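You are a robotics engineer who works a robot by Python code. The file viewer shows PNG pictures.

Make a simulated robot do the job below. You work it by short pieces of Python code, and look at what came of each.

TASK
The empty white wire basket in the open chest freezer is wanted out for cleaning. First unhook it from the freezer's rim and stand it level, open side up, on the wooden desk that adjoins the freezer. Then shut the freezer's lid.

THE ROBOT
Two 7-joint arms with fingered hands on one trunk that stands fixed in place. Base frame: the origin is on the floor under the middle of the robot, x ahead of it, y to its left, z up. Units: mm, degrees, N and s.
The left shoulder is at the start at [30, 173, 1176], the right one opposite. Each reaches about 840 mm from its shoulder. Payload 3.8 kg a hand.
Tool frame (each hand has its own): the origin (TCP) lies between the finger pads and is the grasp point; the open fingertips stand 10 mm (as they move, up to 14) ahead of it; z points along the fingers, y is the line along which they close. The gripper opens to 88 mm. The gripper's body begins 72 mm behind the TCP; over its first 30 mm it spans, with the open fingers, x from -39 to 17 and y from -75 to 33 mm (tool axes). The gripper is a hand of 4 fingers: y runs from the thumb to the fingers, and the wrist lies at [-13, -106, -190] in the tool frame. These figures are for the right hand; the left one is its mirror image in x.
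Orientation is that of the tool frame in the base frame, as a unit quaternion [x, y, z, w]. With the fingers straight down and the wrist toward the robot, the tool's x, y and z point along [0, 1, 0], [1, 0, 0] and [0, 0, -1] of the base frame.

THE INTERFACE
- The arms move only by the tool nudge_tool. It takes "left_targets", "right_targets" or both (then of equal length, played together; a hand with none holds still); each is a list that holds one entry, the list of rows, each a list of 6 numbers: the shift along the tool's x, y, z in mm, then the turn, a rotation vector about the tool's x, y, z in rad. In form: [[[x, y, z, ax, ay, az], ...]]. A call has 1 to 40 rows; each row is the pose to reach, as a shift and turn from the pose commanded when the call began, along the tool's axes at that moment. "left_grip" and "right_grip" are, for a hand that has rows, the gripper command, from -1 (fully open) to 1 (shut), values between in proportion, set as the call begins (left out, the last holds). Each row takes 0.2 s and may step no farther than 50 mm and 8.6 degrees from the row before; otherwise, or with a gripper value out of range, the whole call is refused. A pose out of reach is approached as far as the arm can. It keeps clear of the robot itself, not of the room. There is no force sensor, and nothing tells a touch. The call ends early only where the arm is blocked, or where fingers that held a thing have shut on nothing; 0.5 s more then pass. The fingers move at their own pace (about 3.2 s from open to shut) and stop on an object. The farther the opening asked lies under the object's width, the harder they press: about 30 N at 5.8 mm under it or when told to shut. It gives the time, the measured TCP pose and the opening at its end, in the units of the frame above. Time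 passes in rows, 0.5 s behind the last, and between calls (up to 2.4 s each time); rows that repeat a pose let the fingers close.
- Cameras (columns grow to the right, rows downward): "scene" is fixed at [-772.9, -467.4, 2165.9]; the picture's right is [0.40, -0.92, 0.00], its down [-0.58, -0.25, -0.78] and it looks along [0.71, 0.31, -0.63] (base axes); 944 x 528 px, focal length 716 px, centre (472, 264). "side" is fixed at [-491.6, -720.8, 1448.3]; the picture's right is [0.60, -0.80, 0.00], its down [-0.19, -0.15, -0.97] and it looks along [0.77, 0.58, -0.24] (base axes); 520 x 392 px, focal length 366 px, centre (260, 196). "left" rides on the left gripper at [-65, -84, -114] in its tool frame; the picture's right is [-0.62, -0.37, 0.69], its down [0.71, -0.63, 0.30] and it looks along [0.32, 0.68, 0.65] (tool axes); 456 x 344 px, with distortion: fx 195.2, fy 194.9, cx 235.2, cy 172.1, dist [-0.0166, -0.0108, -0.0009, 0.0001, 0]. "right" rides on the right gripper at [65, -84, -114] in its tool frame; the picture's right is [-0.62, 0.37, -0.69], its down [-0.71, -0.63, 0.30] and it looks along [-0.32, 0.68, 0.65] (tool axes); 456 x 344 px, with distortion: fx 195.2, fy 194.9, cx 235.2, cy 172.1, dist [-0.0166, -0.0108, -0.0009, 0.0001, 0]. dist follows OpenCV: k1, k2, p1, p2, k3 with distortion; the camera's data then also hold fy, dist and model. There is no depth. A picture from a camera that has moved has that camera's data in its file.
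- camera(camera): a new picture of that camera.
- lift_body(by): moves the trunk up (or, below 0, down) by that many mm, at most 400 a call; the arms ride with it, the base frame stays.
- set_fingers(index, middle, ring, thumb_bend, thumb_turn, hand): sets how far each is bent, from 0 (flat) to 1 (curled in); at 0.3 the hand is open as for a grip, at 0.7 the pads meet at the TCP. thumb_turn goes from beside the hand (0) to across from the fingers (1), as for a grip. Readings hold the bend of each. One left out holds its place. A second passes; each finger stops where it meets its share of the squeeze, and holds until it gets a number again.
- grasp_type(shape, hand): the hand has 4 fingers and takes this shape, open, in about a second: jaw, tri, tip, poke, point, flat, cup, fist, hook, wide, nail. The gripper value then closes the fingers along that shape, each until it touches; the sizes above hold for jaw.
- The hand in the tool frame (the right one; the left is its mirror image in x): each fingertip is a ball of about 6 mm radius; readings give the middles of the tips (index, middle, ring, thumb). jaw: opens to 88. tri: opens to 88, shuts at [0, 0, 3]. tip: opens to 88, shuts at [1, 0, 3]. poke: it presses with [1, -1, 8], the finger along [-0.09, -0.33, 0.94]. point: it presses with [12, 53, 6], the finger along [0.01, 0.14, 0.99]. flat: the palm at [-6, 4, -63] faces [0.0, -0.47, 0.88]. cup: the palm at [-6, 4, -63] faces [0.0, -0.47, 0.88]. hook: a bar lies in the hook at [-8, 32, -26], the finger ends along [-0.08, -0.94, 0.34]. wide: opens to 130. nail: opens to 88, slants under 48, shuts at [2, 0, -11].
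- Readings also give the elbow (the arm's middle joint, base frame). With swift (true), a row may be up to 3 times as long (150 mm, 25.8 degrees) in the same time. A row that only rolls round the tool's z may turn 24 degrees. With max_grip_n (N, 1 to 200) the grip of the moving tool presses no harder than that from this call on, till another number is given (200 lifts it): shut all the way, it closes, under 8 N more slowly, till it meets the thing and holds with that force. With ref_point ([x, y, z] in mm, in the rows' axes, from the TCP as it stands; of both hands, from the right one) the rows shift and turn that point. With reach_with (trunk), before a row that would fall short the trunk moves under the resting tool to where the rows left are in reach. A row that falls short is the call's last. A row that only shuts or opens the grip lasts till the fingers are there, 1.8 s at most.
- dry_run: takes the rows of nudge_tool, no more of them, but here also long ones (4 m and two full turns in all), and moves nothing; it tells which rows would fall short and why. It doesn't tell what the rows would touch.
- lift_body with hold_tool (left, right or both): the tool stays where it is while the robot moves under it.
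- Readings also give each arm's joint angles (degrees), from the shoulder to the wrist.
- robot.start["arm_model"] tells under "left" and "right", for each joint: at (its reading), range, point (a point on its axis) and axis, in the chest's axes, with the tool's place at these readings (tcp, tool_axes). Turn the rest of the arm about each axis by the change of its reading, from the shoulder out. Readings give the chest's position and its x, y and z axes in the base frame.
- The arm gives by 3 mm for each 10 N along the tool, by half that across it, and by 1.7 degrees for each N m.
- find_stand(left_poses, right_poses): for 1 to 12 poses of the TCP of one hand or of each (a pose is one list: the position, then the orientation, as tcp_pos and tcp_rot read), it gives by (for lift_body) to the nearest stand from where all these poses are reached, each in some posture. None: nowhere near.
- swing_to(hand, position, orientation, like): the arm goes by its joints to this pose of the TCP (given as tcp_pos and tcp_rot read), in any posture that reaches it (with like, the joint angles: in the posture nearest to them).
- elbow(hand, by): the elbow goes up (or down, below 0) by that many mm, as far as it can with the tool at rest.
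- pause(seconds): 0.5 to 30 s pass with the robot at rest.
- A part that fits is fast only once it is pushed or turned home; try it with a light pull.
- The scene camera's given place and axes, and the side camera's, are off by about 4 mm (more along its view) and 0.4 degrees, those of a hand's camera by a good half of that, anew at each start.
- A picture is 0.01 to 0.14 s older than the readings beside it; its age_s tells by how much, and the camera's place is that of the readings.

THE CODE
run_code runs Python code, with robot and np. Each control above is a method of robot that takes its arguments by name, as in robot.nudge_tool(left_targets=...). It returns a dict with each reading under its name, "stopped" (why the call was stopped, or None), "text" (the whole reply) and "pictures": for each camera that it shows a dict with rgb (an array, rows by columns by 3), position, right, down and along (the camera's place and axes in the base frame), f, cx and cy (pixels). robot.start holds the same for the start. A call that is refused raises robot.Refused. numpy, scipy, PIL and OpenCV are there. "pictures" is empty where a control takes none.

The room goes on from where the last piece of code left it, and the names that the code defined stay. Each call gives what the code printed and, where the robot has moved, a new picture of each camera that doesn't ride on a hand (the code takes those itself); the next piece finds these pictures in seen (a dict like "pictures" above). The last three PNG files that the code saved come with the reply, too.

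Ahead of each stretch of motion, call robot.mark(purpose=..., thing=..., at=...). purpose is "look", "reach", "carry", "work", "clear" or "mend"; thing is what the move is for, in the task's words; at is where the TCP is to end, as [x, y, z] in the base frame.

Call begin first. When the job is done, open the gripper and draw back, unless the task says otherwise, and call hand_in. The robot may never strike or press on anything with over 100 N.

Request:
begin()

```text
The code runs in /workdir/runs/start0.
clock: 0.0
left_tcp_pos: [429.1, 3.1, 1506.5]
left_tcp_rot: [0.707, 0.707, 0.0, 0.0]
left_finger_gap: 87.7
left_shape: jaw
left_bend: [0.3, 0.3, 0.3, 0.3, 0.97]
left_fingertips: [[-4.6, 49.2, 2.1], [8.7, 50.0, 2.9], [22.5, 50.0, 0.1], [0.3, -49.9, 1.6]]
left_joint angles: [-47.3, 31.4, 2.4, 28.6, -41.7, 102.0, 26.7]
left_elbow: [163.5, 122.8, 1466.9]
right_tcp_pos: [573.8, -34.8, 1198.1]
right_tcp_rot: [0.707, 0.707, 0.0, 0.001]
right_finger_gap: 87.6
right_shape: jaw
right_bend: [0.3, 0.3, 0.3, 0.3, 0.97]
right_fingertips: [[4.7, 48.8, 2.4], [-8.9, 50.6, 2.7], [-21.9, 50.1, 0.4], [0.0, -49.9, 0.6]]
right_joint angles: [-28.4, 31.0, -6.9, 85.9, -41.5, 41.1, 43.2]
right_elbow: [205.2, -179.4, 1450.0]
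trunk travel left (down, up): [-183.0, 407.0]
chest position: [-0.0, 0.1, 1175.3]
chest axes: [[1.0, 0.0, -0.0003], [0.0, 1.0, 0.0], [0.0003, 0.0, 1.0]]
at 0 s; pictures: scene, side
```

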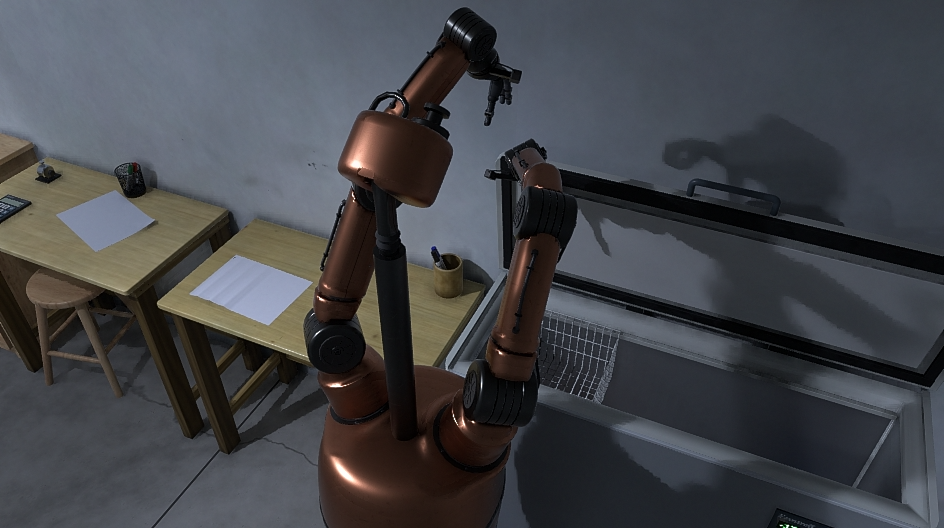

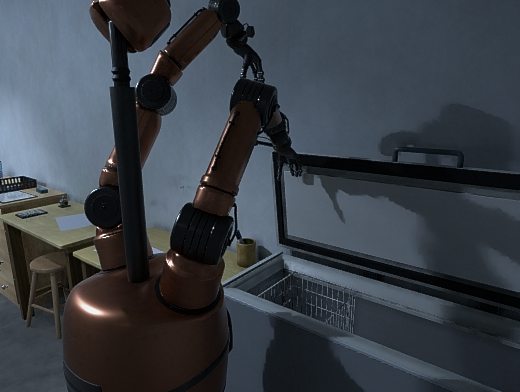

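```python
from PIL import Image
import cv2, json
print(robot.start.keys())
print(robot.start["arm_model"])
P={}
for c in ["scene","side","left","right"]:
    r=robot.camera(camera=c)
    P[c]=r["pictures"][c]
    print(c,{k:v for k,v in P[c].items() if k!='rgb'})
def save(img,name,s=1,box=None,gamma=1.0):
    a=np.array(img)
    if box: a=a[box[1]:box[3],box[0]:box[2]]
    a=(255*(a/255.)**gamma).astype(np.uint8)
    a=cv2.resize(a,None,fx=s,fy=s,interpolation=cv2.INTER_CUBIC)
    Image.fromarray(a).save(name)
save(P['left']['rgb'],'l.png',2,gamma=.7)
save(P['right']['rgb'],'r.png',2,gamma=.7)
save(P['scene']['rgb'],'s.png',2,gamma=.7)
```

```text
dict_keys(['stopped', 'text', 'clock', 'left_tcp_pos', 'left_tcp_rot', 'left_finger_gap', 'left_shape', 'left_bend', 'left_fingertips', 'left_joint angles', 'left_elbow', 'right_tcp_pos', 'right_tcp_rot', 'right_finger_gap', 'right_shape', 'right_bend', 'right_fingertips', 'right_joint angles', 'right_elbow', 'trunk travel left (down, up)', 'chest position', 'chest axes', 'pictures', 'arm_model'])
{'left': {'at': [-47.28, 31.44, 2.41, 28.59, -41.75, 102.01, 26.67], 'range': [[-129.0, 129.0], [-84.0, 118.0], [-147.0, 147.0], [2.0, 147.0], [-164.0, 164.0], [-115.0, 115.0], [-172.0, 172.0]], 'point': [[29.7, 119.2, -148.3], [29.7, 173.5, 0.3], [63.9, 166.9, 90.5], [163.1, 123.5, 291.6], [206.6, 105.3, 381.7], [322.5, 16.5, 521.8], [364.6, 16.5, 465.9]], 'axis': [[-0.0003, 0.3429, 0.9394], [0.7348, 0.6373, -0.2324], [-0.3537, 0.0675, -0.933], [0.7585, 0.6044, -0.2438], [-0.5725, 0.4391, -0.6924], [0.3585, 0.8936, 0.2702], [-0.6021, 0.0001, 0.7984]], 'slides': [False, False, False, False, False, False, False], 'tcp': [428.4, 3.8, 332.1], 'tool_axes': [[0.0001, 1.0, 0.0], [1.0, -0.0001, 0.0004], [0.0004, 0.0, -1.0]]}, 'right': {'at':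 [-28.4, 31.02, -6.94, 85.87, -41.48, 41.1, 43.2], 'range': [[-129.0, 129.0], [-84.0, 118.0], [-147.0, 147.0], [2.0, 147.0], [-164.0, 164.0], [-115.0, 115.0], [-172.0, 172.0]], 'point': [[29.7, -119.2, -148.3], [29.7, -173.4, 0.3], [73.5, -179.6, 86.3], [204.4, -177.8, 273.5], [298.0, -138.3, 276.2], [467.3, -47.3, 212.8], [509.4, -47.3, 157.0]], 'axis': [[0.0003, 0.3429, -0.9394], [-0.4757, 0.8263, 0.3015], [0.4531, -0.0636, 0.8892], [-0.3811, 0.8879, 0.2577], [0.8365, 0.4498, -0.313], [-0.5464, 0.729, -0.4124], [0.6023, -0.0002, -0.7983]], 'slides': [False, False, False, False, False, False, False], 'tcp': [573.3, -34.7, 23.1], 'tool_axes': [[0.0002, 1.0, -0.0001], [1.0, -0.0002, 0.0006], [0.0006, -0.0001, -1.0]]}}
scene {'position': array([-772.9, -467.4, 2165.9]), 'right': array([ 0.403 , -0.9152,  0.    ]), 'down': array([-0.5775, -0.2544, -0.7757]), 'along': array([ 0.7099,  0.3127, -0.6311]), 'f': 715.5, 'cx': 472.0, 'cy': 264.0, 'age_s': 0.072}
side {'position': array([-491.6, -720.8, 1448.3]), 'right': array([ 0.6032, -0.7976,  0.    ]), 'down': array([-0.1945, -0.1471, -0.9698]), 'along': array([ 0.7735,  0.585 , -0.2439]), 'f': 366.0, 'cx': 260.0, 'cy': 196.0, 'age_s': 0.098}
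left {'position': array([ 345.7,  -61.2, 1621.9]), 'right': array([-0.3694, -0.6203, -0.6919]), 'down': array([-0.6301,  0.7145, -0.3042]), 'along': array([ 0.683 ,  0.3236, -0.6548]), 'f': 195.2, 'cx': 235.2, 'cy': 172.1, 'fy': 194.9, 'dist': array([-0.0166, -0.0108, -0.0009,  0.0001,  0.    ]), 'model': 'radial', 'age_s': 0.041}
right {'position': array([ 489.4,   29.4, 1312.5]), 'right': array([ 0.3673, -0.6206,  0.6928]), 'down': array([-0.6308, -0.7135, -0.3048]), 'along': array([ 0.6835, -0.325 , -0.6535]), 'f': 195.2, 'cx': 235.2, 'cy': 172.1, 'fy': 194.9, 'dist': array([-0.0166, -0.0108, -0.0009,  0.0001,  0.    ]), 'model': 'radial', 'age_s': 0.042}
at 0 s; pictures: l.png, r.png, s.png
```

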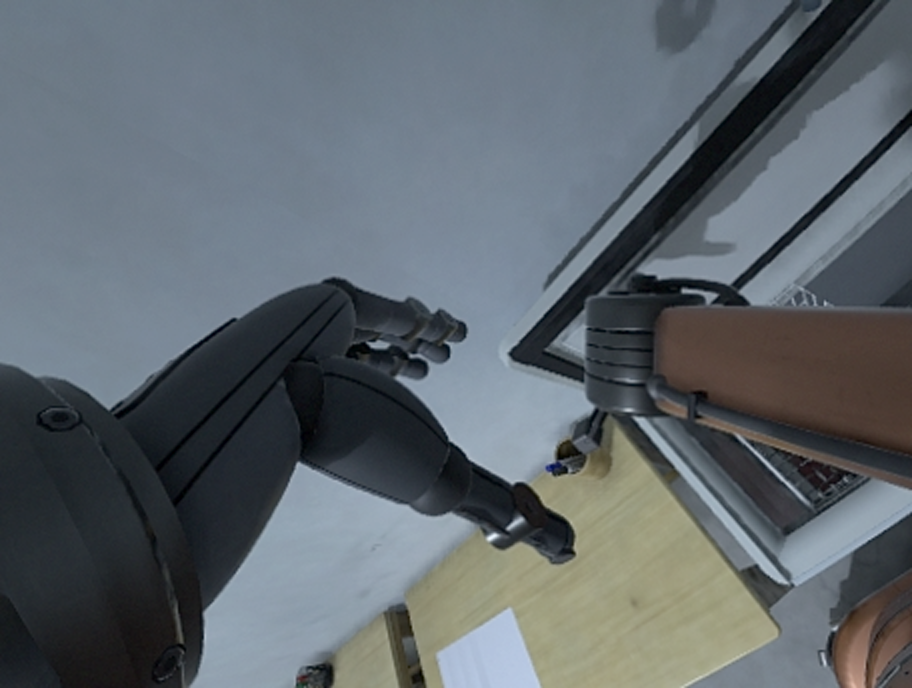

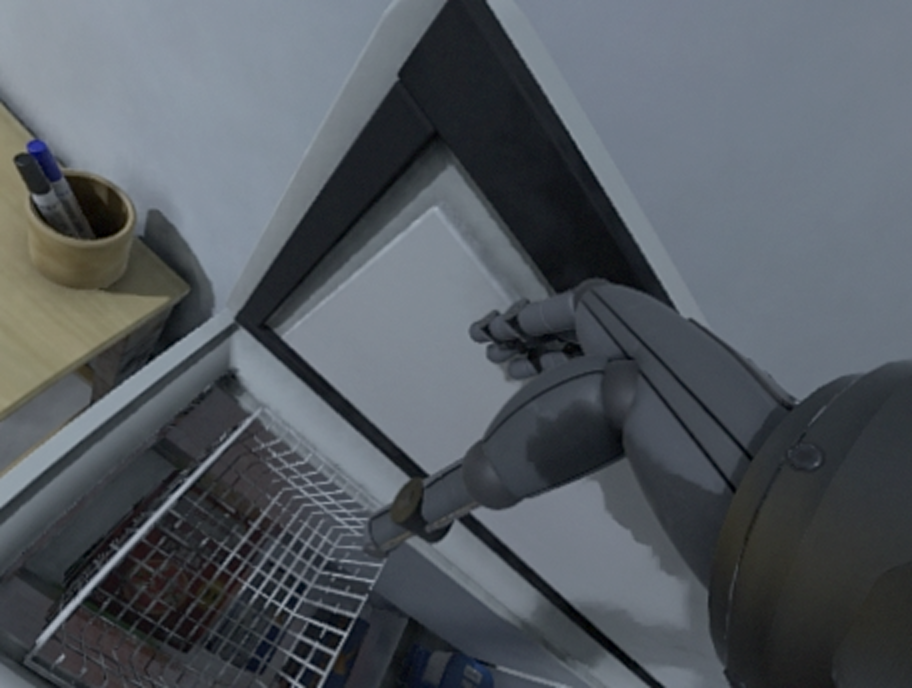

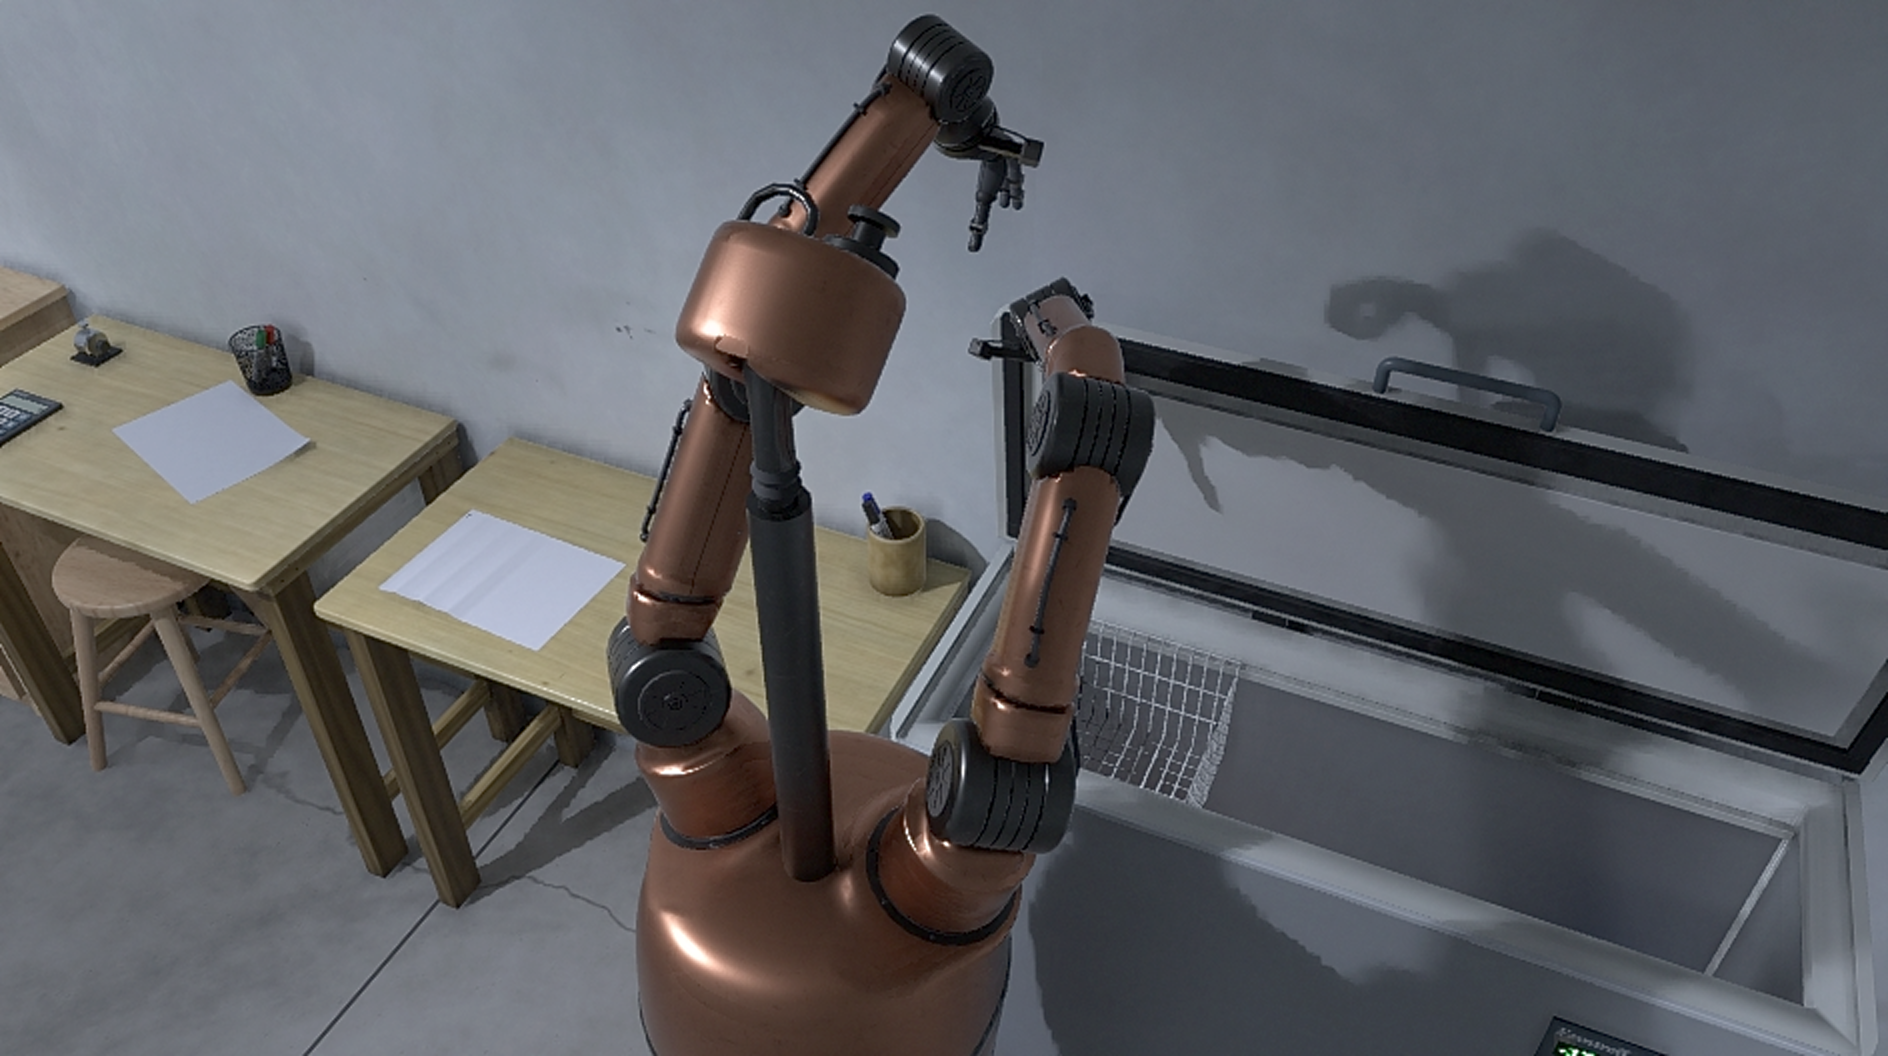

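```python
def grab(c,n=6):
    acc=0
    for i in range(n):
        p=robot.camera(camera=c)["pictures"][c]
        acc=acc+p['rgb'].astype(float)
    p=dict(p); p['rgb']=acc/n
    return p
for c in ["scene","side","left","right"]:
    P[c]=grab(c)
def zoom(p,name,box,s,gamma=.7,grid=20,pts=None,lines=None):
    a=np.array(p['rgb'],float)[box[1]:box[3],box[0]:box[2]]
    a=np.clip(255*(a/255.)**gamma,0,255).astype(np.uint8)
    a=cv2.resize(a,None,fx=s,fy=s,interpolation=cv2.INTER_CUBIC)
    a=np.ascontiguousarray(a)
    T=lambda u,v:(int(round((u-box[0]+.5)*s-.5)),int(round((v-box[1]+.5)*s-.5)))
    if grid:
        for u in range((box[0]//grid+1)*grid,box[2],grid):
            x,_=T(u,0); cv2.line(a,(x,0),(x,8),(255,255,0),1); cv2.putText(a,str(u),(x-12,20),0,.4,(255,255,0),1)
            for v in range((box[1]//grid+1)*grid,box[3],grid):
                cv2.circle(a,T(u,v),1,(255,255,0),-1)
        for v in range((box[1]//grid+1)*grid,box[3],grid):
            _,y=T(0,v); cv2.line(a,(0,y),(8,y),(255,255,0),1); cv2.putText(a,str(v),(10,y+4),0,.4,(255,255,0),1)
    if pts is not None:
        for q in pts:
            u,v=proj(p,q); cv2.circle(a,T(u,v),3,(255,0,0),1)
    if lines is not None:
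        for (q0,q1) in lines:
            q0=np.array(q0,float);q1=np.array(q1,float)
            uv=[proj(p,q0+(q1-q0)*t) for t in np.linspace(0,1,15)]
            for i in range(14):
                if np.all(np.abs(uv[i])<1500) and np.all(np.abs(uv[i+1])<1500): cv2.line(a,T(*uv[i]),T(*uv[i+1]),(255,0,0),1)
    Image.fromarray(a).save(name)
def proj(p,X):
    d=np.array(X,float)-p['position']
    z=d@p['along']
    if z<=1: return np.array([1e5,1e5])
    x=d@p['right']/z;y=d@p['down']/z
    if 'dist' in p:
        k1,k2,p1,p2,k3=p['dist'];r2=x*x+y*y
        if r2>3.5: return np.array([1e5,1e5])
        f=1+k1*r2+k2*r2*r2
        x,y=x*f+2*p1*x*y+p2*(r2+2*x*x),y*f+p1*(r2+2*y*y)+2*p2*x*y
    return np.array([p['cx']+p['f']*x,p['cy']+p.get('fy',p['f'])*y])
def ray(p,u,v):
    if 'dist' in p:
        K=np.array([[p['f'],0,p['cx']],[0,p['fy'],p['cy']],[0,0,1]])
        x,y=cv2.undistortPointsIter(np.array([[[u,v]]],float),K,np.array(p['dist'],float),None,None,(3,100,1e-8))[0,0]
    else: x,y=(u-p['cx'])/p['f'],(v-p['cy'])/p['f']
    d=p['along']+x*p['right']+y*p['down']
    return np.array(p['position']),d/np.linalg.norm(d)
def tri(*obs):
    A=np.zeros((3,3));b=np.zeros(3);R=[]
    for p,u,v in obs:
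        o,d=ray(p,u,v);M=np.eye(3)-np.outer(d,d);A+=M;b+=M@o;R.append((o,M))
    X=np.linalg.solve(A,b)
    return X.round(1),[round(float(np.linalg.norm(M@(X-o))),1) for o,M in R]
def onp(p,u,v,val,ax=2):
    o,d=ray(p,u,v);return (o+d*(val-o[ax])/d[ax]).round(1)
zoom(P['scene'],'s.png',(420,230,680,430),5)
zoom(P['side'],'d.png',(200,220,400,360),6)
zoom(P['right'],'r.png',(0,120,240,344),5)
```

```text
at 0 s; pictures: s.png, d.png, r.png
```

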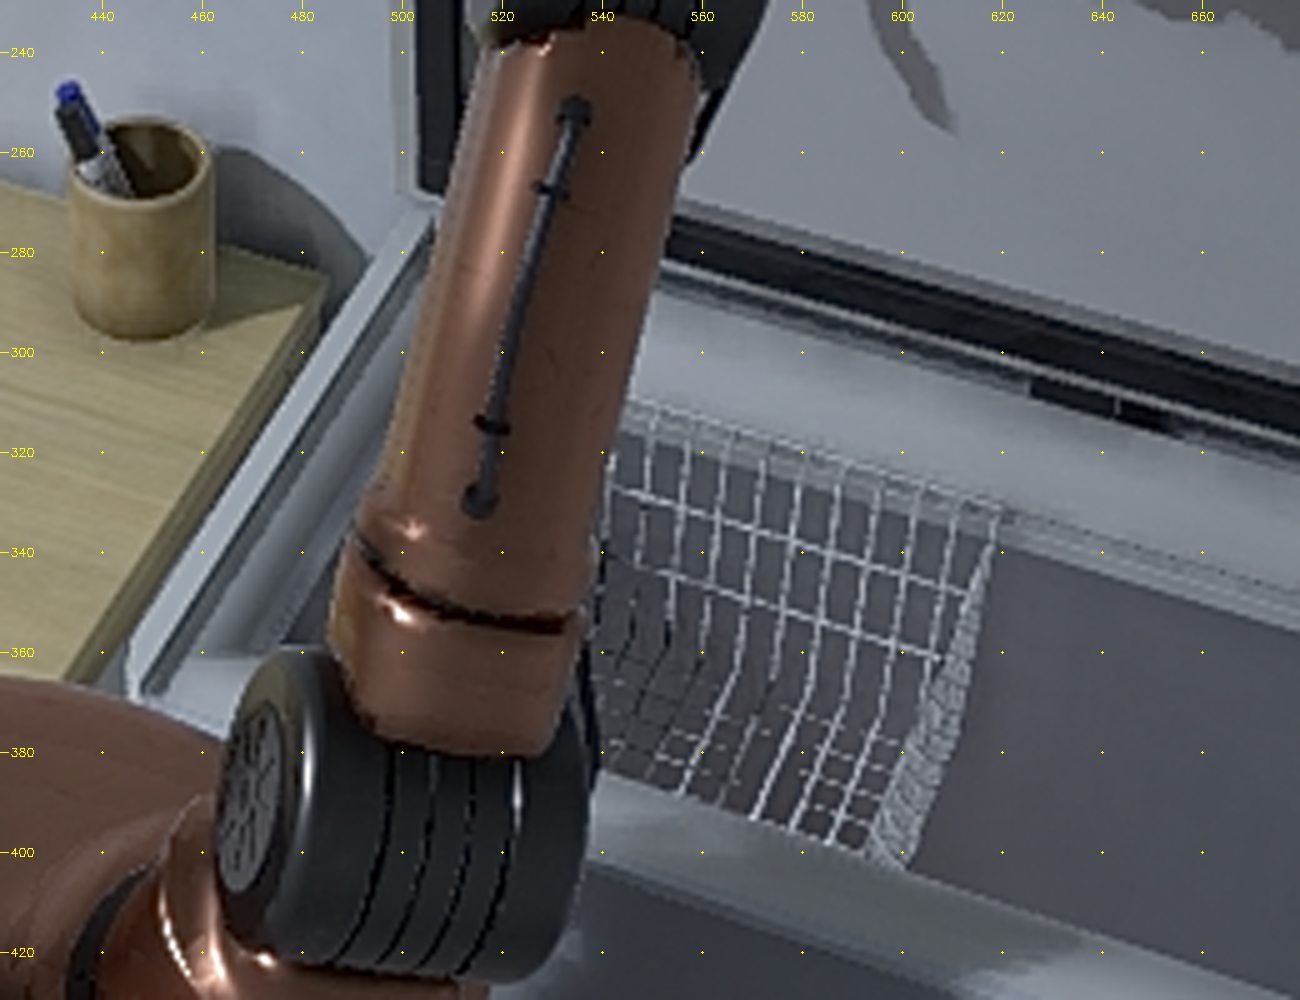

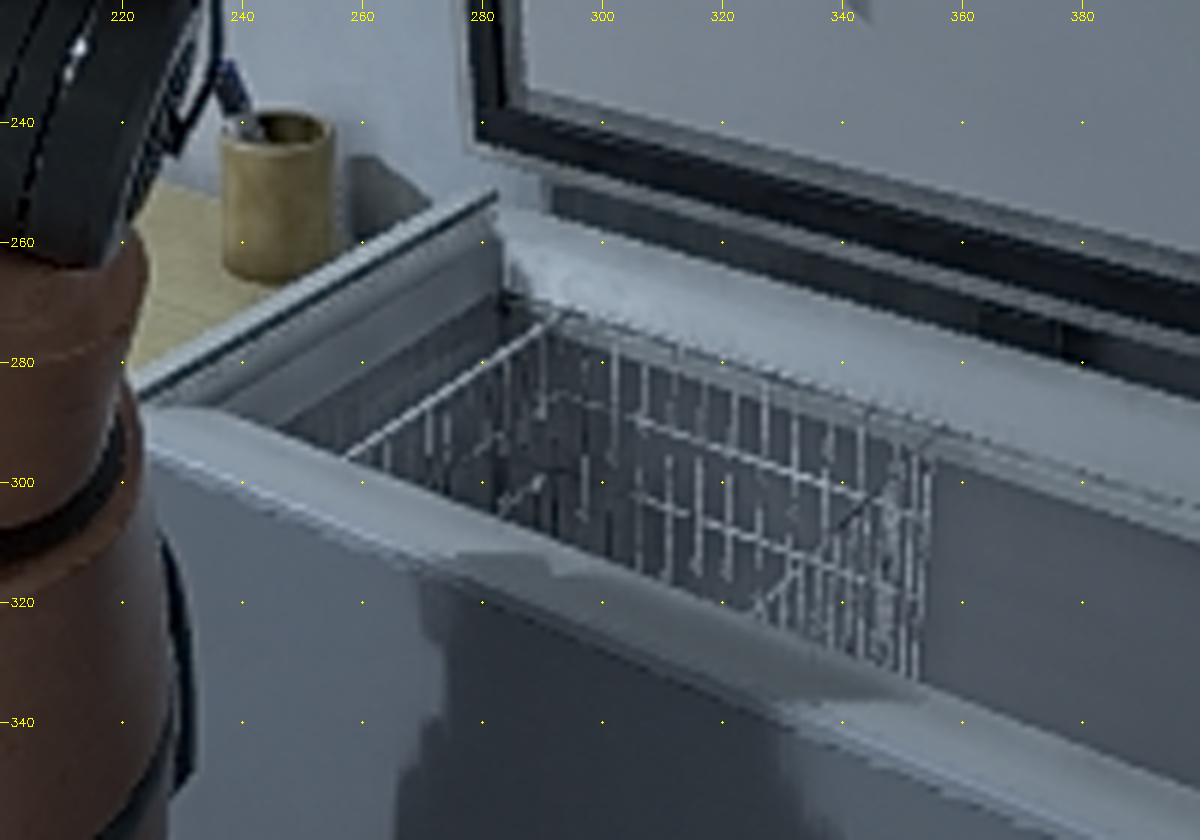

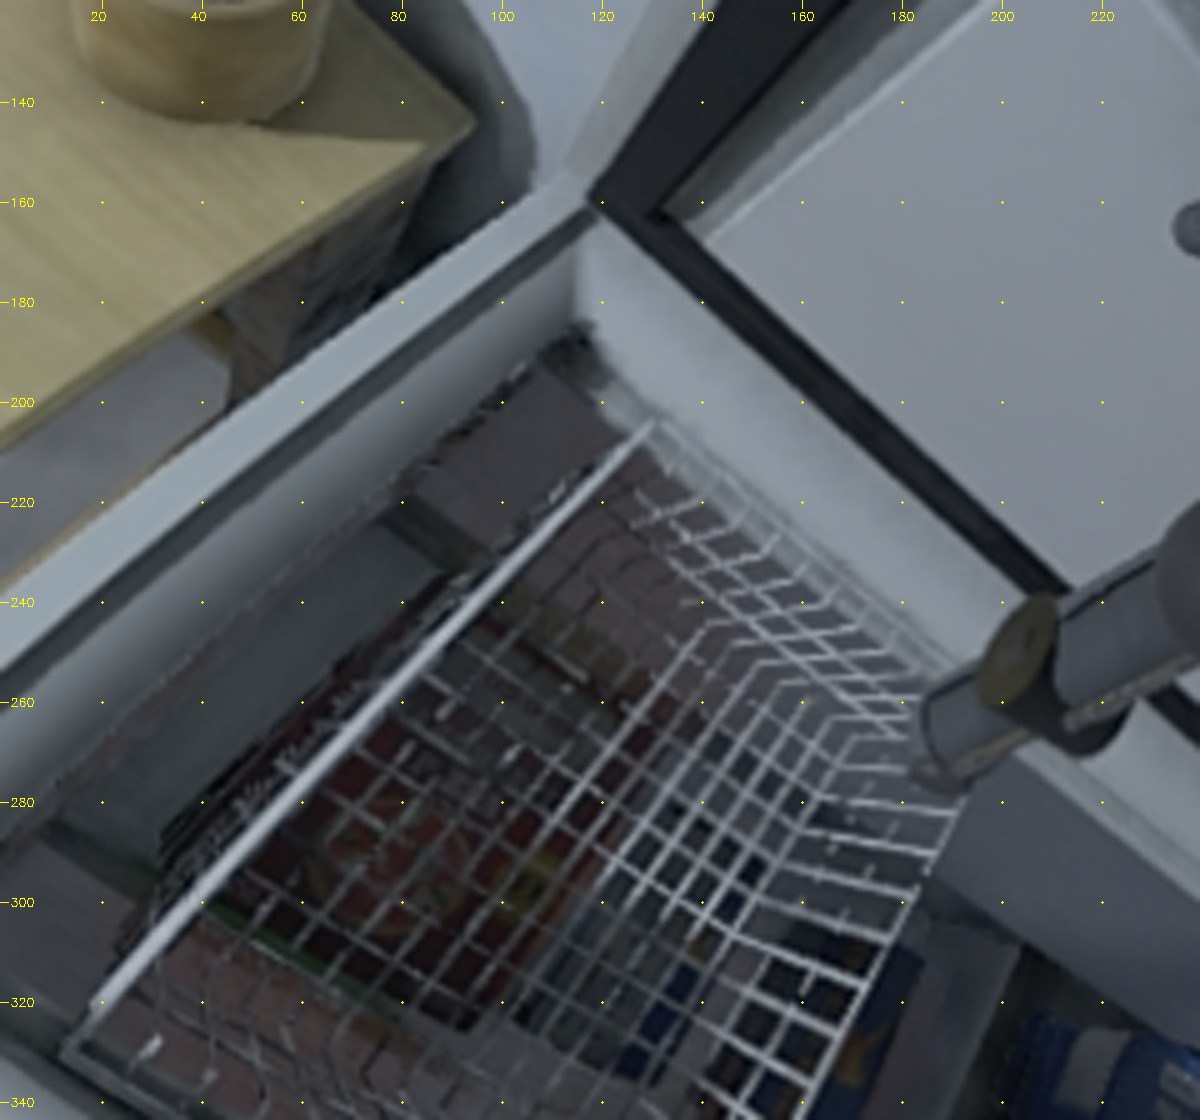

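```python
S,D,L,Rr=P['scene'],P['side'],P['left'],P['right']
print('basket far-left',tri((D,293.5,271.5),(Rr,131,203.5)))
print('basket far-right',tri((D,356,292),(S,620,331)))
print('desk far right',tri((S,484.5,284.5),(Rr,94.5,144)))
zoom(L,'l.png',(240,130,456,344),5)
zoom(S,'s.png',(640,150,944,400),4)
zoom(D,'d.png',(260,120,520,260),5)
```

```text
basket far-left (array([669. , -17.9, 798.3]), [5.3, 5.3])
basket far-right (array([ 676.5, -272.8,  786.8]), [0.8, 0.8])
desk far right (array([740.2, 151. , 756.3]), [6.4, 6.4])
at 0 s; pictures: l.png, s.png, d.png
```

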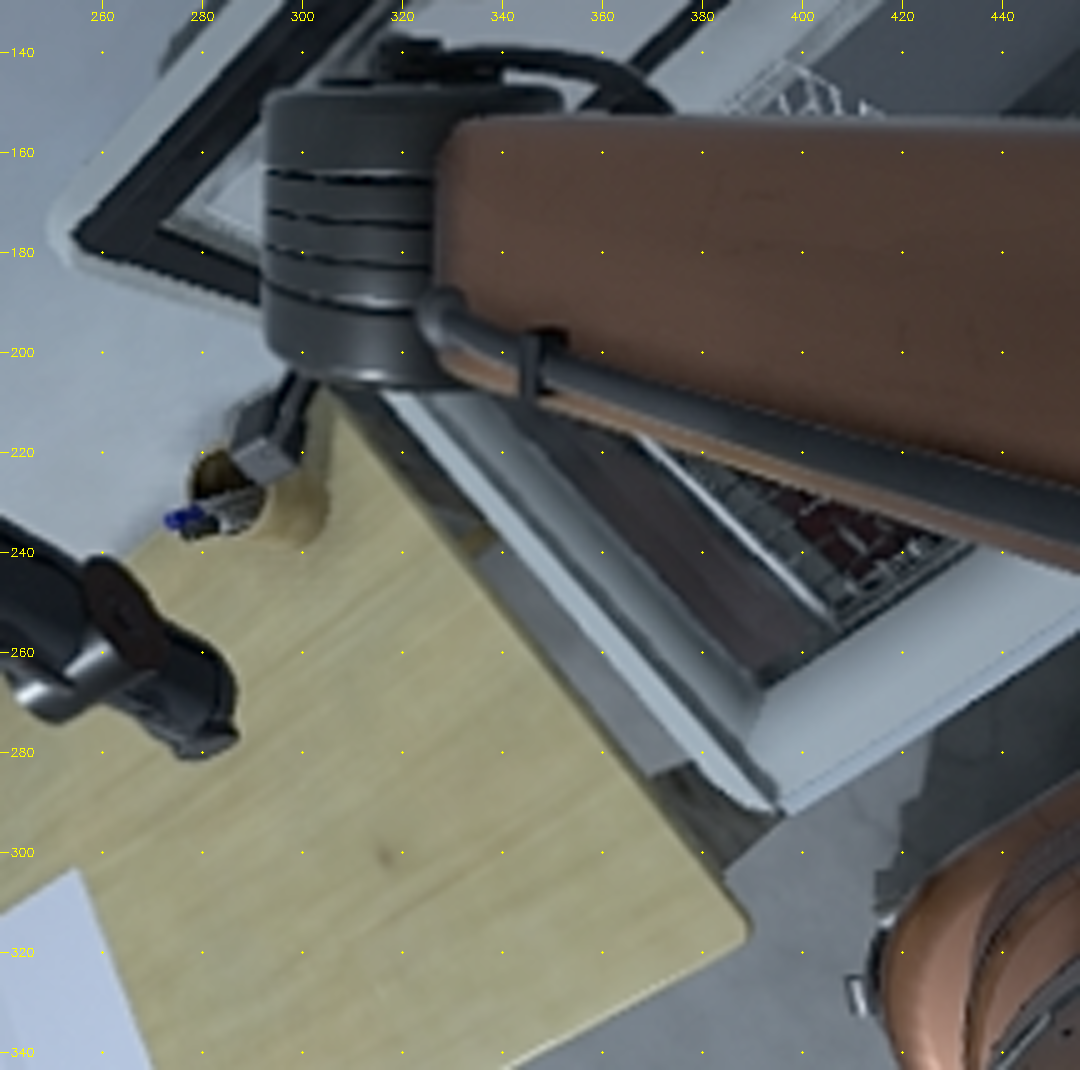

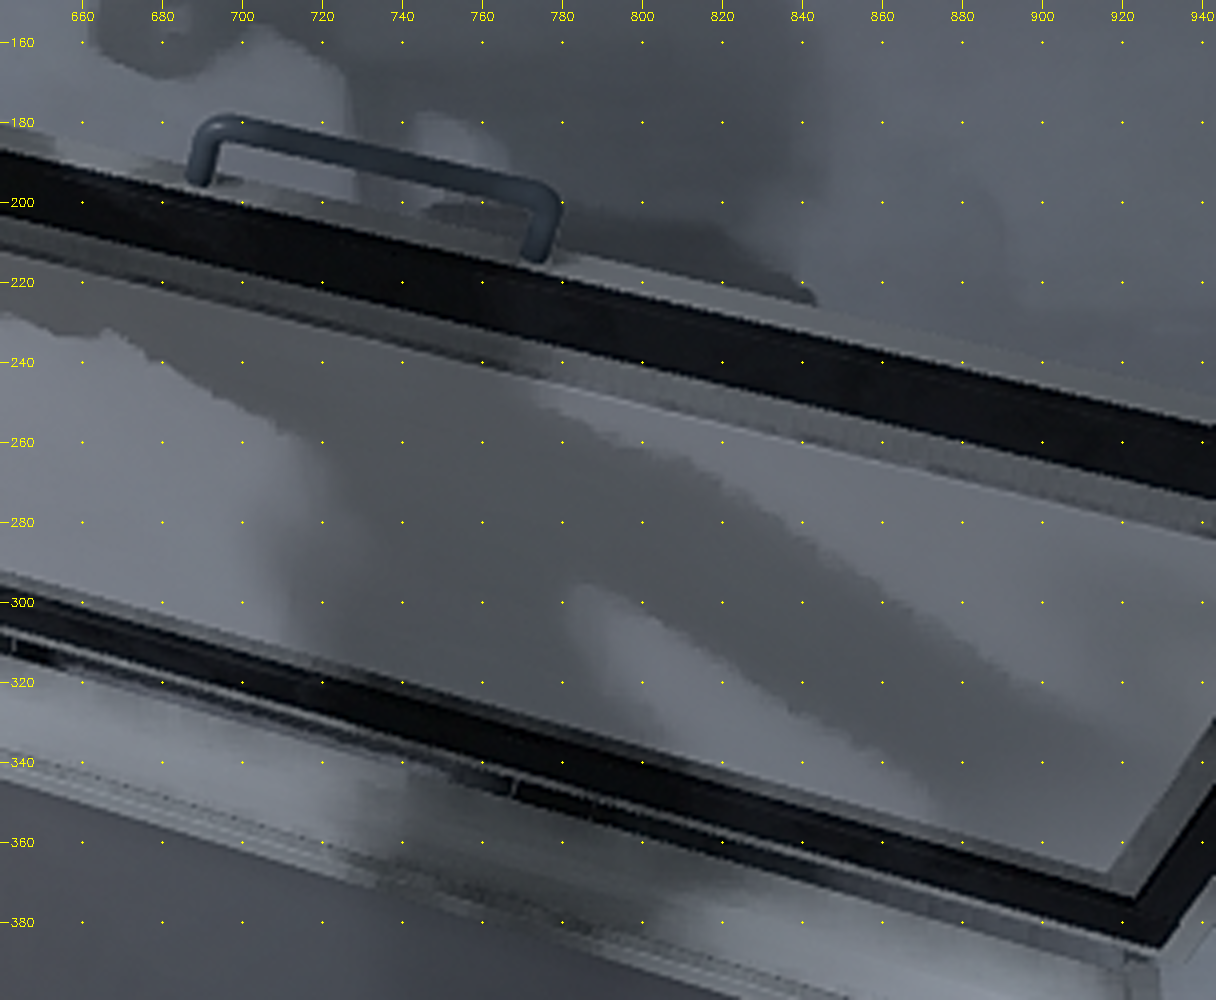

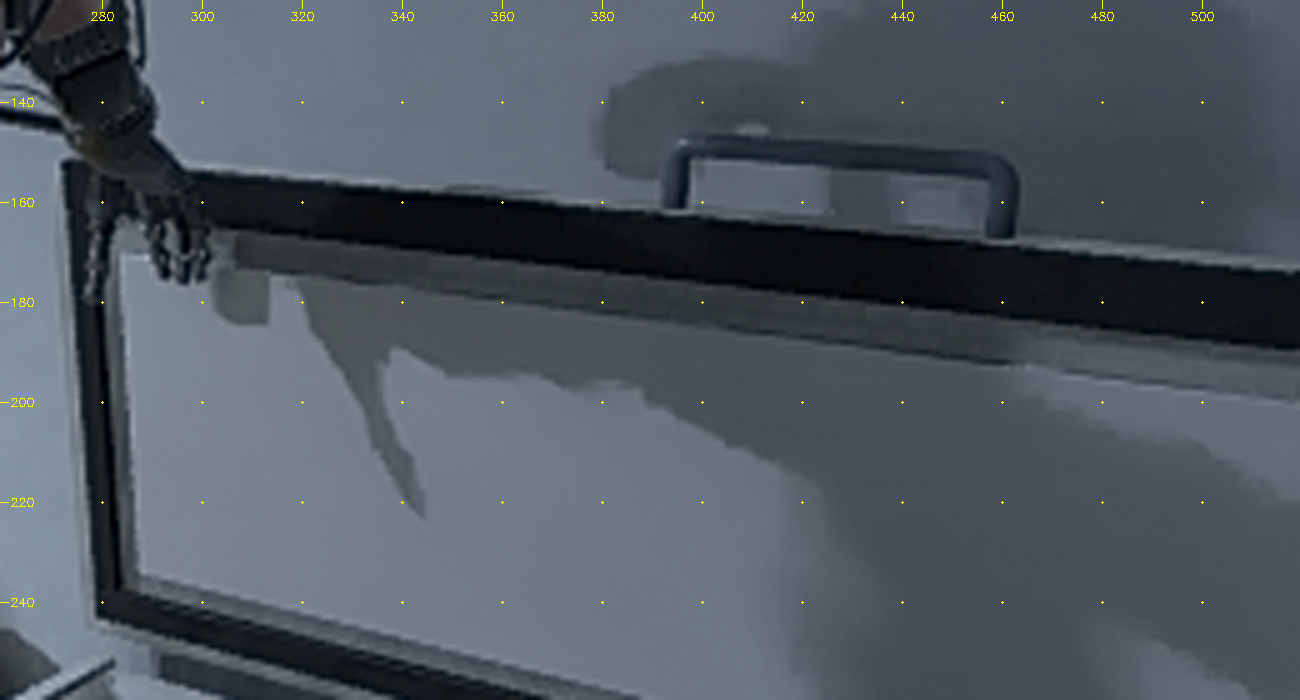

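```python
print('handle L top',tri((S,693,181.5),(D,396.5,149.5)))
print('handle R top',tri((S,776.5,198.5),(D,459.5,153.5)))
print('handle L base',tri((S,689,194.5),(D,394.5,161)))
print('handle R base',tri((S,773,213.5),(D,459.5,166.8)))
print('gasket top-left outer',tri((L,254,177.5),(D,272.5,152),(S,501,157.5)))
print('gasket top-left inner',tri((L,271,175),(Rr,219,68)))
print('gasket bot-left outer',tri((Rr,117,159.5),(D,279,243),(S,503,267.5)))
print('gasket bot-left inner',tri((Rr,132,161),(D,283.5,237.5)))
print('basket far right',tri((D,356,292),(S,620,331),(L,397.5,141.5)))
print('basket near left',tri((Rr,12.5,330),(L,407.5,255.5)))
print('freezer near left',tri((S,447,370),(L,395,293),(D,223,292)))
print('paper corner',tri((S,312,283),(L,255,303)))
print('paper corner2',tri((S,235.5,255),(L,218,326)))
print('pen tip',tri((S,433,247.5),(L,273.5,233.5),(Rr,18,73),(D,237,230.5)))
for z in (740,750,760):
    print(z,'desk',onp(L,390.5,316.5,z),onp(S,484.5,284.5,z),onp(Rr,94.5,144,z),onp(S,156,303,z),onp(S,255,218.5,z),'paper',onp(S,312,283,z),onp(S,268.5,325,z),onp(L,255,303,z),'cup',onp(S,448,290,z))
zoom(S,'s.png',(140,200,500,400),4)
zoom(Rr,'r.png',(0,0,456,344),3)
zoom(S,'d.png',(640,320,944,528),4)
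```

```text
handle L top (array([ 649.9, -376.3, 1312.3]), [3.0, 3.0])
handle R top (array([ 648.1, -550. , 1314.7]), [1.4, 1.4])
handle L base (array([ 650.6, -373.7, 1276.8]), [2.5, 2.5])
handle R base (array([ 647.3, -553.5, 1277.6]), [2.5, 2.5])
gasket top-left outer (array([ 644.9,   77.5, 1270.1]), [4.3, 1.9, 4.0])
gasket top-left inner (array([ 652.6,   49. , 1222.9]), [1.6, 1.6])
gasket bot-left outer (array([686.8,  73.7, 890.6]), [4.9, 1.5, 6.3])
gasket bot-left inner (array([691.5,  49.6, 920.3]), [3.3, 3.3])
basket far right (array([ 670.9, -276.4,  792.4]), [1.6, 3.5, 4.4])
basket near left (array([386.8, -19.5, 802.4]), [2.2, 2.2])
freezer near left (array([331.7,  79. , 821.2]), [8.3, 6.4, 14.1])
paper corner (array([552. , 650.1, 736. ]), [2.2, 2.2])
paper corner2 (array([568.3, 951.6, 736.3]), [2.8, 2.8])
pen tip (array([676.6, 287.7, 900.1]), [5.8, 3.6, 7.3, 3.7])
740 desk [279.1 156.9 740. ] [755.7 164.3 740. ] [749.9 148.4 740. ] [ 286.8 1021.3  740. ] [ 757.5 1019.   740. ] paper [549.6 649.8 740. ] [343.8 660.1 740. ] [550.7 644.  740. ] cup [687.8 255.3 740. ]
750 desk [279.9 154.4 750. ] [745.  159.8 750. ] [745.3 146.3 750. ] [ 279.4 1010.8  750. ] [ 746.7 1008.5  750. ] paper [540.3 641.9 750. ] [336.  652.2 750. ] [548.3 636.  750. ] cup [677.6 250.2 750. ]
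760 desk [280.6 151.9 760. ] [734.3 155.4 760. ] [740.8 144.3 760. ] [ 271.9 1000.4  760. ] [736.  998.1 760. ] paper [531.1 634.1 760. ] [328.1 644.3 760. ] [546. 628. 760.] cup [667.4 245.2 760. ]
at 0 s; pictures: s.png, r.png, d.png
```

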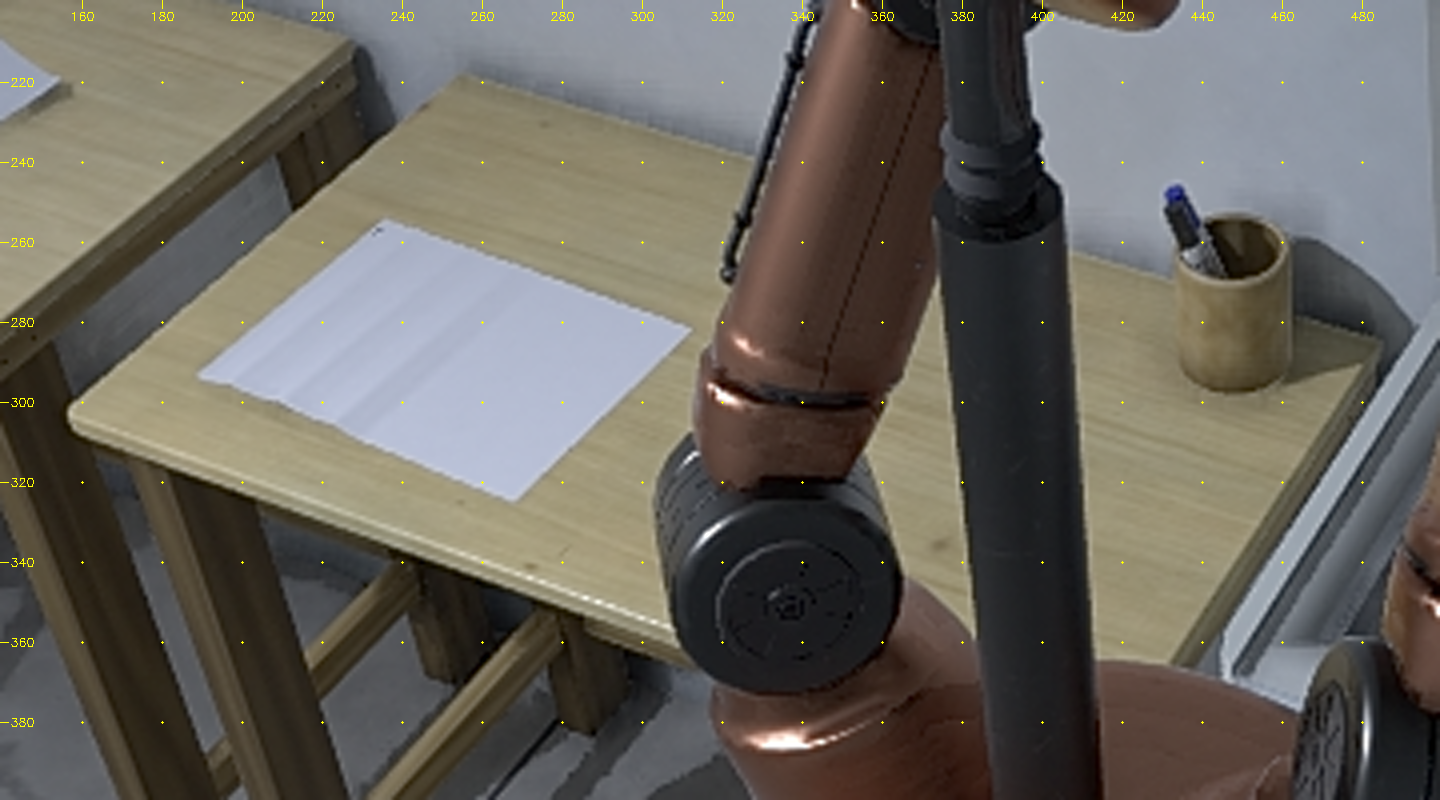

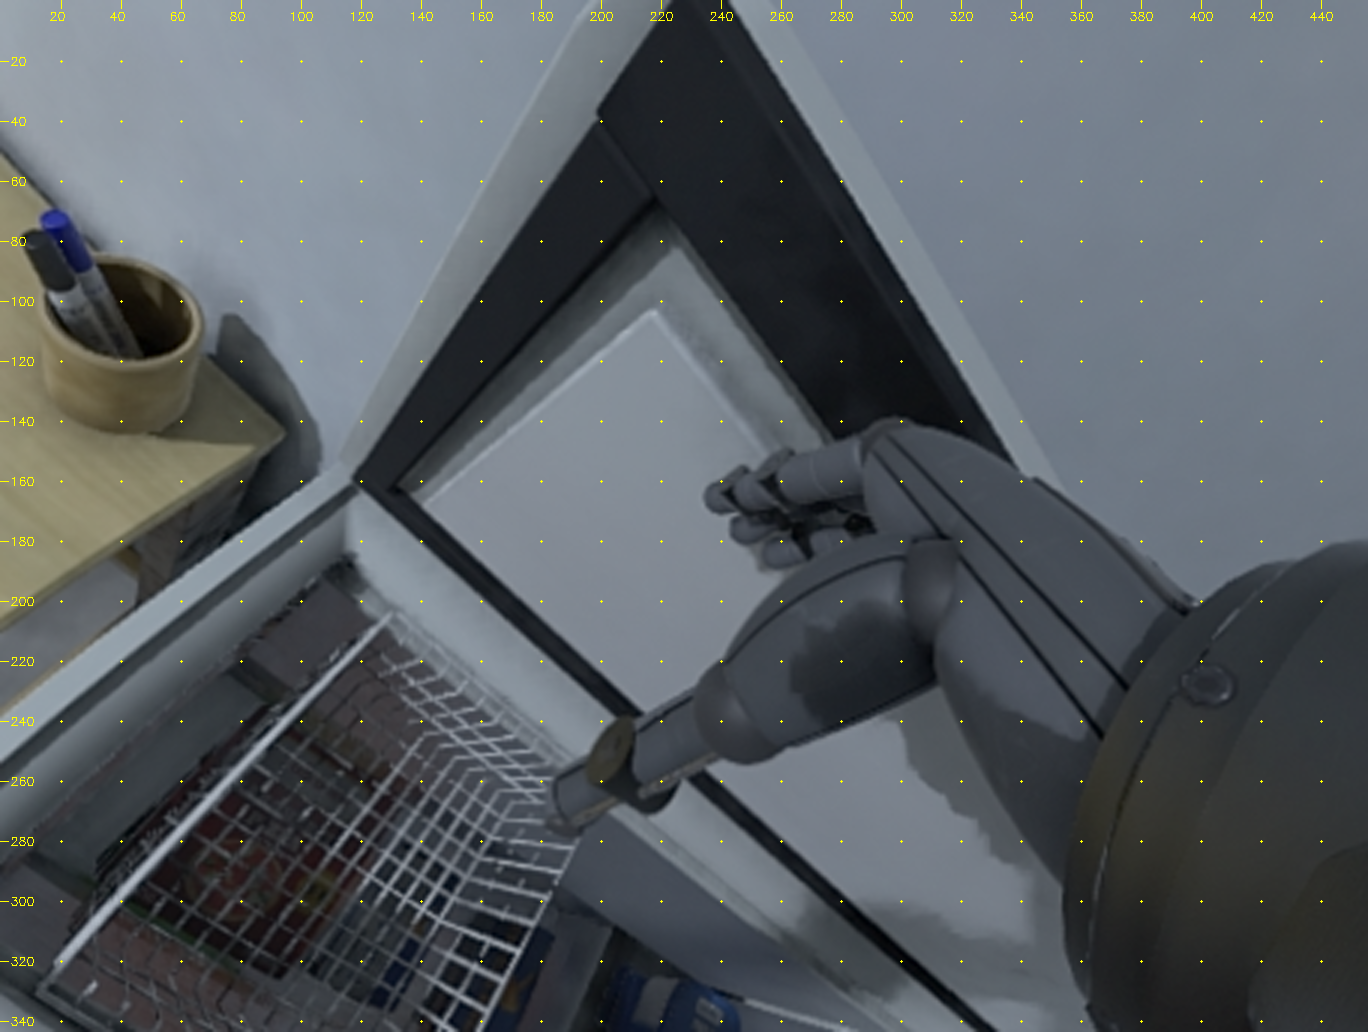

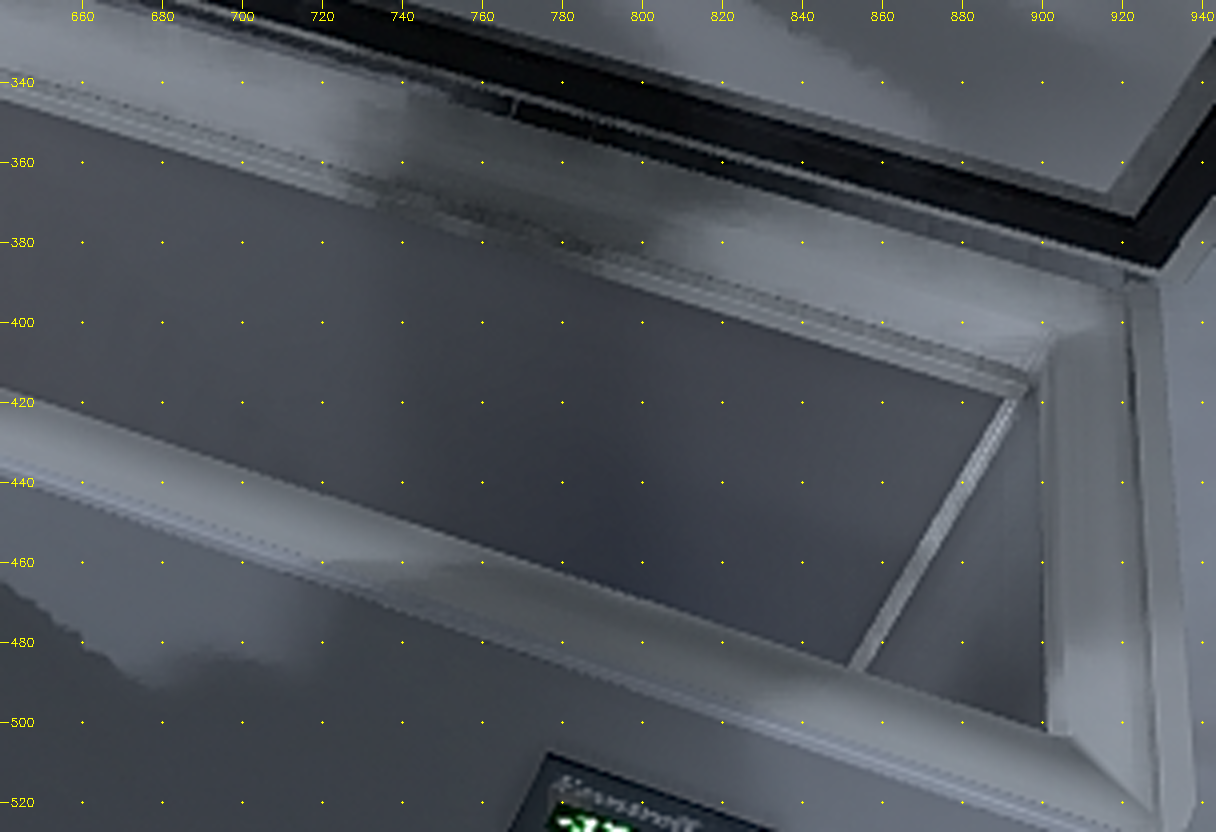

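```python
from scipy.spatial.transform import Rotation as Ro, Slerp
print('panel TL',tri((Rr,218,103),(L,280,171)),'panel BL',tri((Rr,141,167),(D,287,235)))
P0=dict(P)
st=robot.start
cmd={h:[np.array(st[h+'_tcp_pos'],float),Ro.from_quat(st[h+'_tcp_rot'])] for h in('left','right')}
def rows(h,poses):
    p0,R0=cmd[h]
    return [[*map(float,R0.inv().apply(np.array(p,float)-p0)),*map(float,(R0.inv()*R).as_rotvec())] for p,R in poses]
def steps(h,poses):
    q=[cmd[h]]+list(poses)
    return round(max(np.linalg.norm(np.array(q[i+1][0])-q[i][0]) for i in range(len(poses))),1),round(max(np.degrees((q[i][1].inv()*q[i+1][1]).magnitude()) for i in range(len(poses))),1)
def show(r):
    print('stopped',r['stopped'],'clock',r['clock'],'chest',r.get('chest position'))
    for h in('left','right'):
        print(h,r[h+'_tcp_pos'],r[h+'_tcp_rot'],'gap',r[h+'_finger_gap'],'bend',r[h+'_bend'],'q',r[h+'_joint angles'],'elb',r[h+'_elbow'])
        print('   err',(np.array(r[h+'_tcp_pos'])-cmd[h][0]).round(1),np.degrees((Ro.from_quat(r[h+'_tcp_rot'])*cmd[h][1].inv()).as_rotvec()).round(2),'tips',r[h+'_fingertips'])
def go(left=None,right=None,dry=False,**kw):
    a={}
    for h,ps in(('left',left),('right',right)):
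        if ps is not None:
            a[h+'_targets']=[rows(h,ps)]; print(h,'max step',steps(h,ps),len(ps))
    if dry:
        r=robot.dry_run(**a); print(r['text']); return r
    r=robot.nudge_tool(**a,**kw)
    for h,ps in(('left',left),('right',right)):
        if ps is not None: cmd[h]=[np.array(ps[-1][0],float),ps[-1][1]]
    show(r)
    if r['stopped']: print(r['text'])
    global last; last=r
    return r
def ss(t):
    t=np.clip(t,0,1); return t*t*(3-2*t)
Rdown=Ro.from_matrix(np.array([[0,1,0],[1,0,0],[0,0,-1.]]).T)
yaw=lambda a:Ro.from_euler('z',a,degrees=True)
RL=yaw(-90)*Rdown; RR=yaw(90)*Rdown
N=24
pl0,pr0=cmd['left'][0].copy(),cmd['right'][0].copy()
HL=np.array([528,-19,915.]);HR=np.array([528,-275,915.])
lp=[];rp=[]
for i in range(1,N+1):
    s=ss(i/20); p=pr0+(HR-pr0)*np.array([ss(i/10),ss(i/15),ss(i/N)]); rp.append((p,yaw(90*ss((i-1)/20))*Rdown))
    s=ss((i-4)/(N-4)); lp.append((pl0+(HL-pl0)*s,yaw(-90*ss((i-1)/21))*Rdown))
r=go(lp,rp,dry=True)
q=lambda p,R:[*map(float,p),*map(float,R.as_quat())]
print(robot.find_stand(left_poses=[q([528,-19,790],RL),q([500,-19,1040],RL),q([450,470,1040],RL),q([450,470,890],RL)],right_poses=[q([528,-275,790],RR),q([500,-275,1040],RR),q([450,214,1040],RR),q([450,214,890],RR)])['text'])
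```

```text
panel TL (array([ 658.8,   28.7, 1196.9]), [3.0, 3.0]) panel BL (array([686.3,  29.7, 937.2]), [3.3, 3.3])
left max step (np.float64(44.9), np.float64(6.4)) 24
right max step (np.float64(28.9), np.float64(6.7)) 24
every row is in reach
left fingertips at the last pose, as now bent (base frame): [[523.0, -67.0, 914.0], [537.0, -68.0, 913.0], [551.0, -68.0, 916.0], [528.0, 32.0, 915.0]]
right fingertips at the last pose, as now bent (base frame): [[522.0, -226.0, 913.0], [536.0, -225.0, 912.0], [550.0, -225.0, 915.0], [527.0, -325.0, 914.0]]
by: None
at 0 s; pictures: scene, side
```

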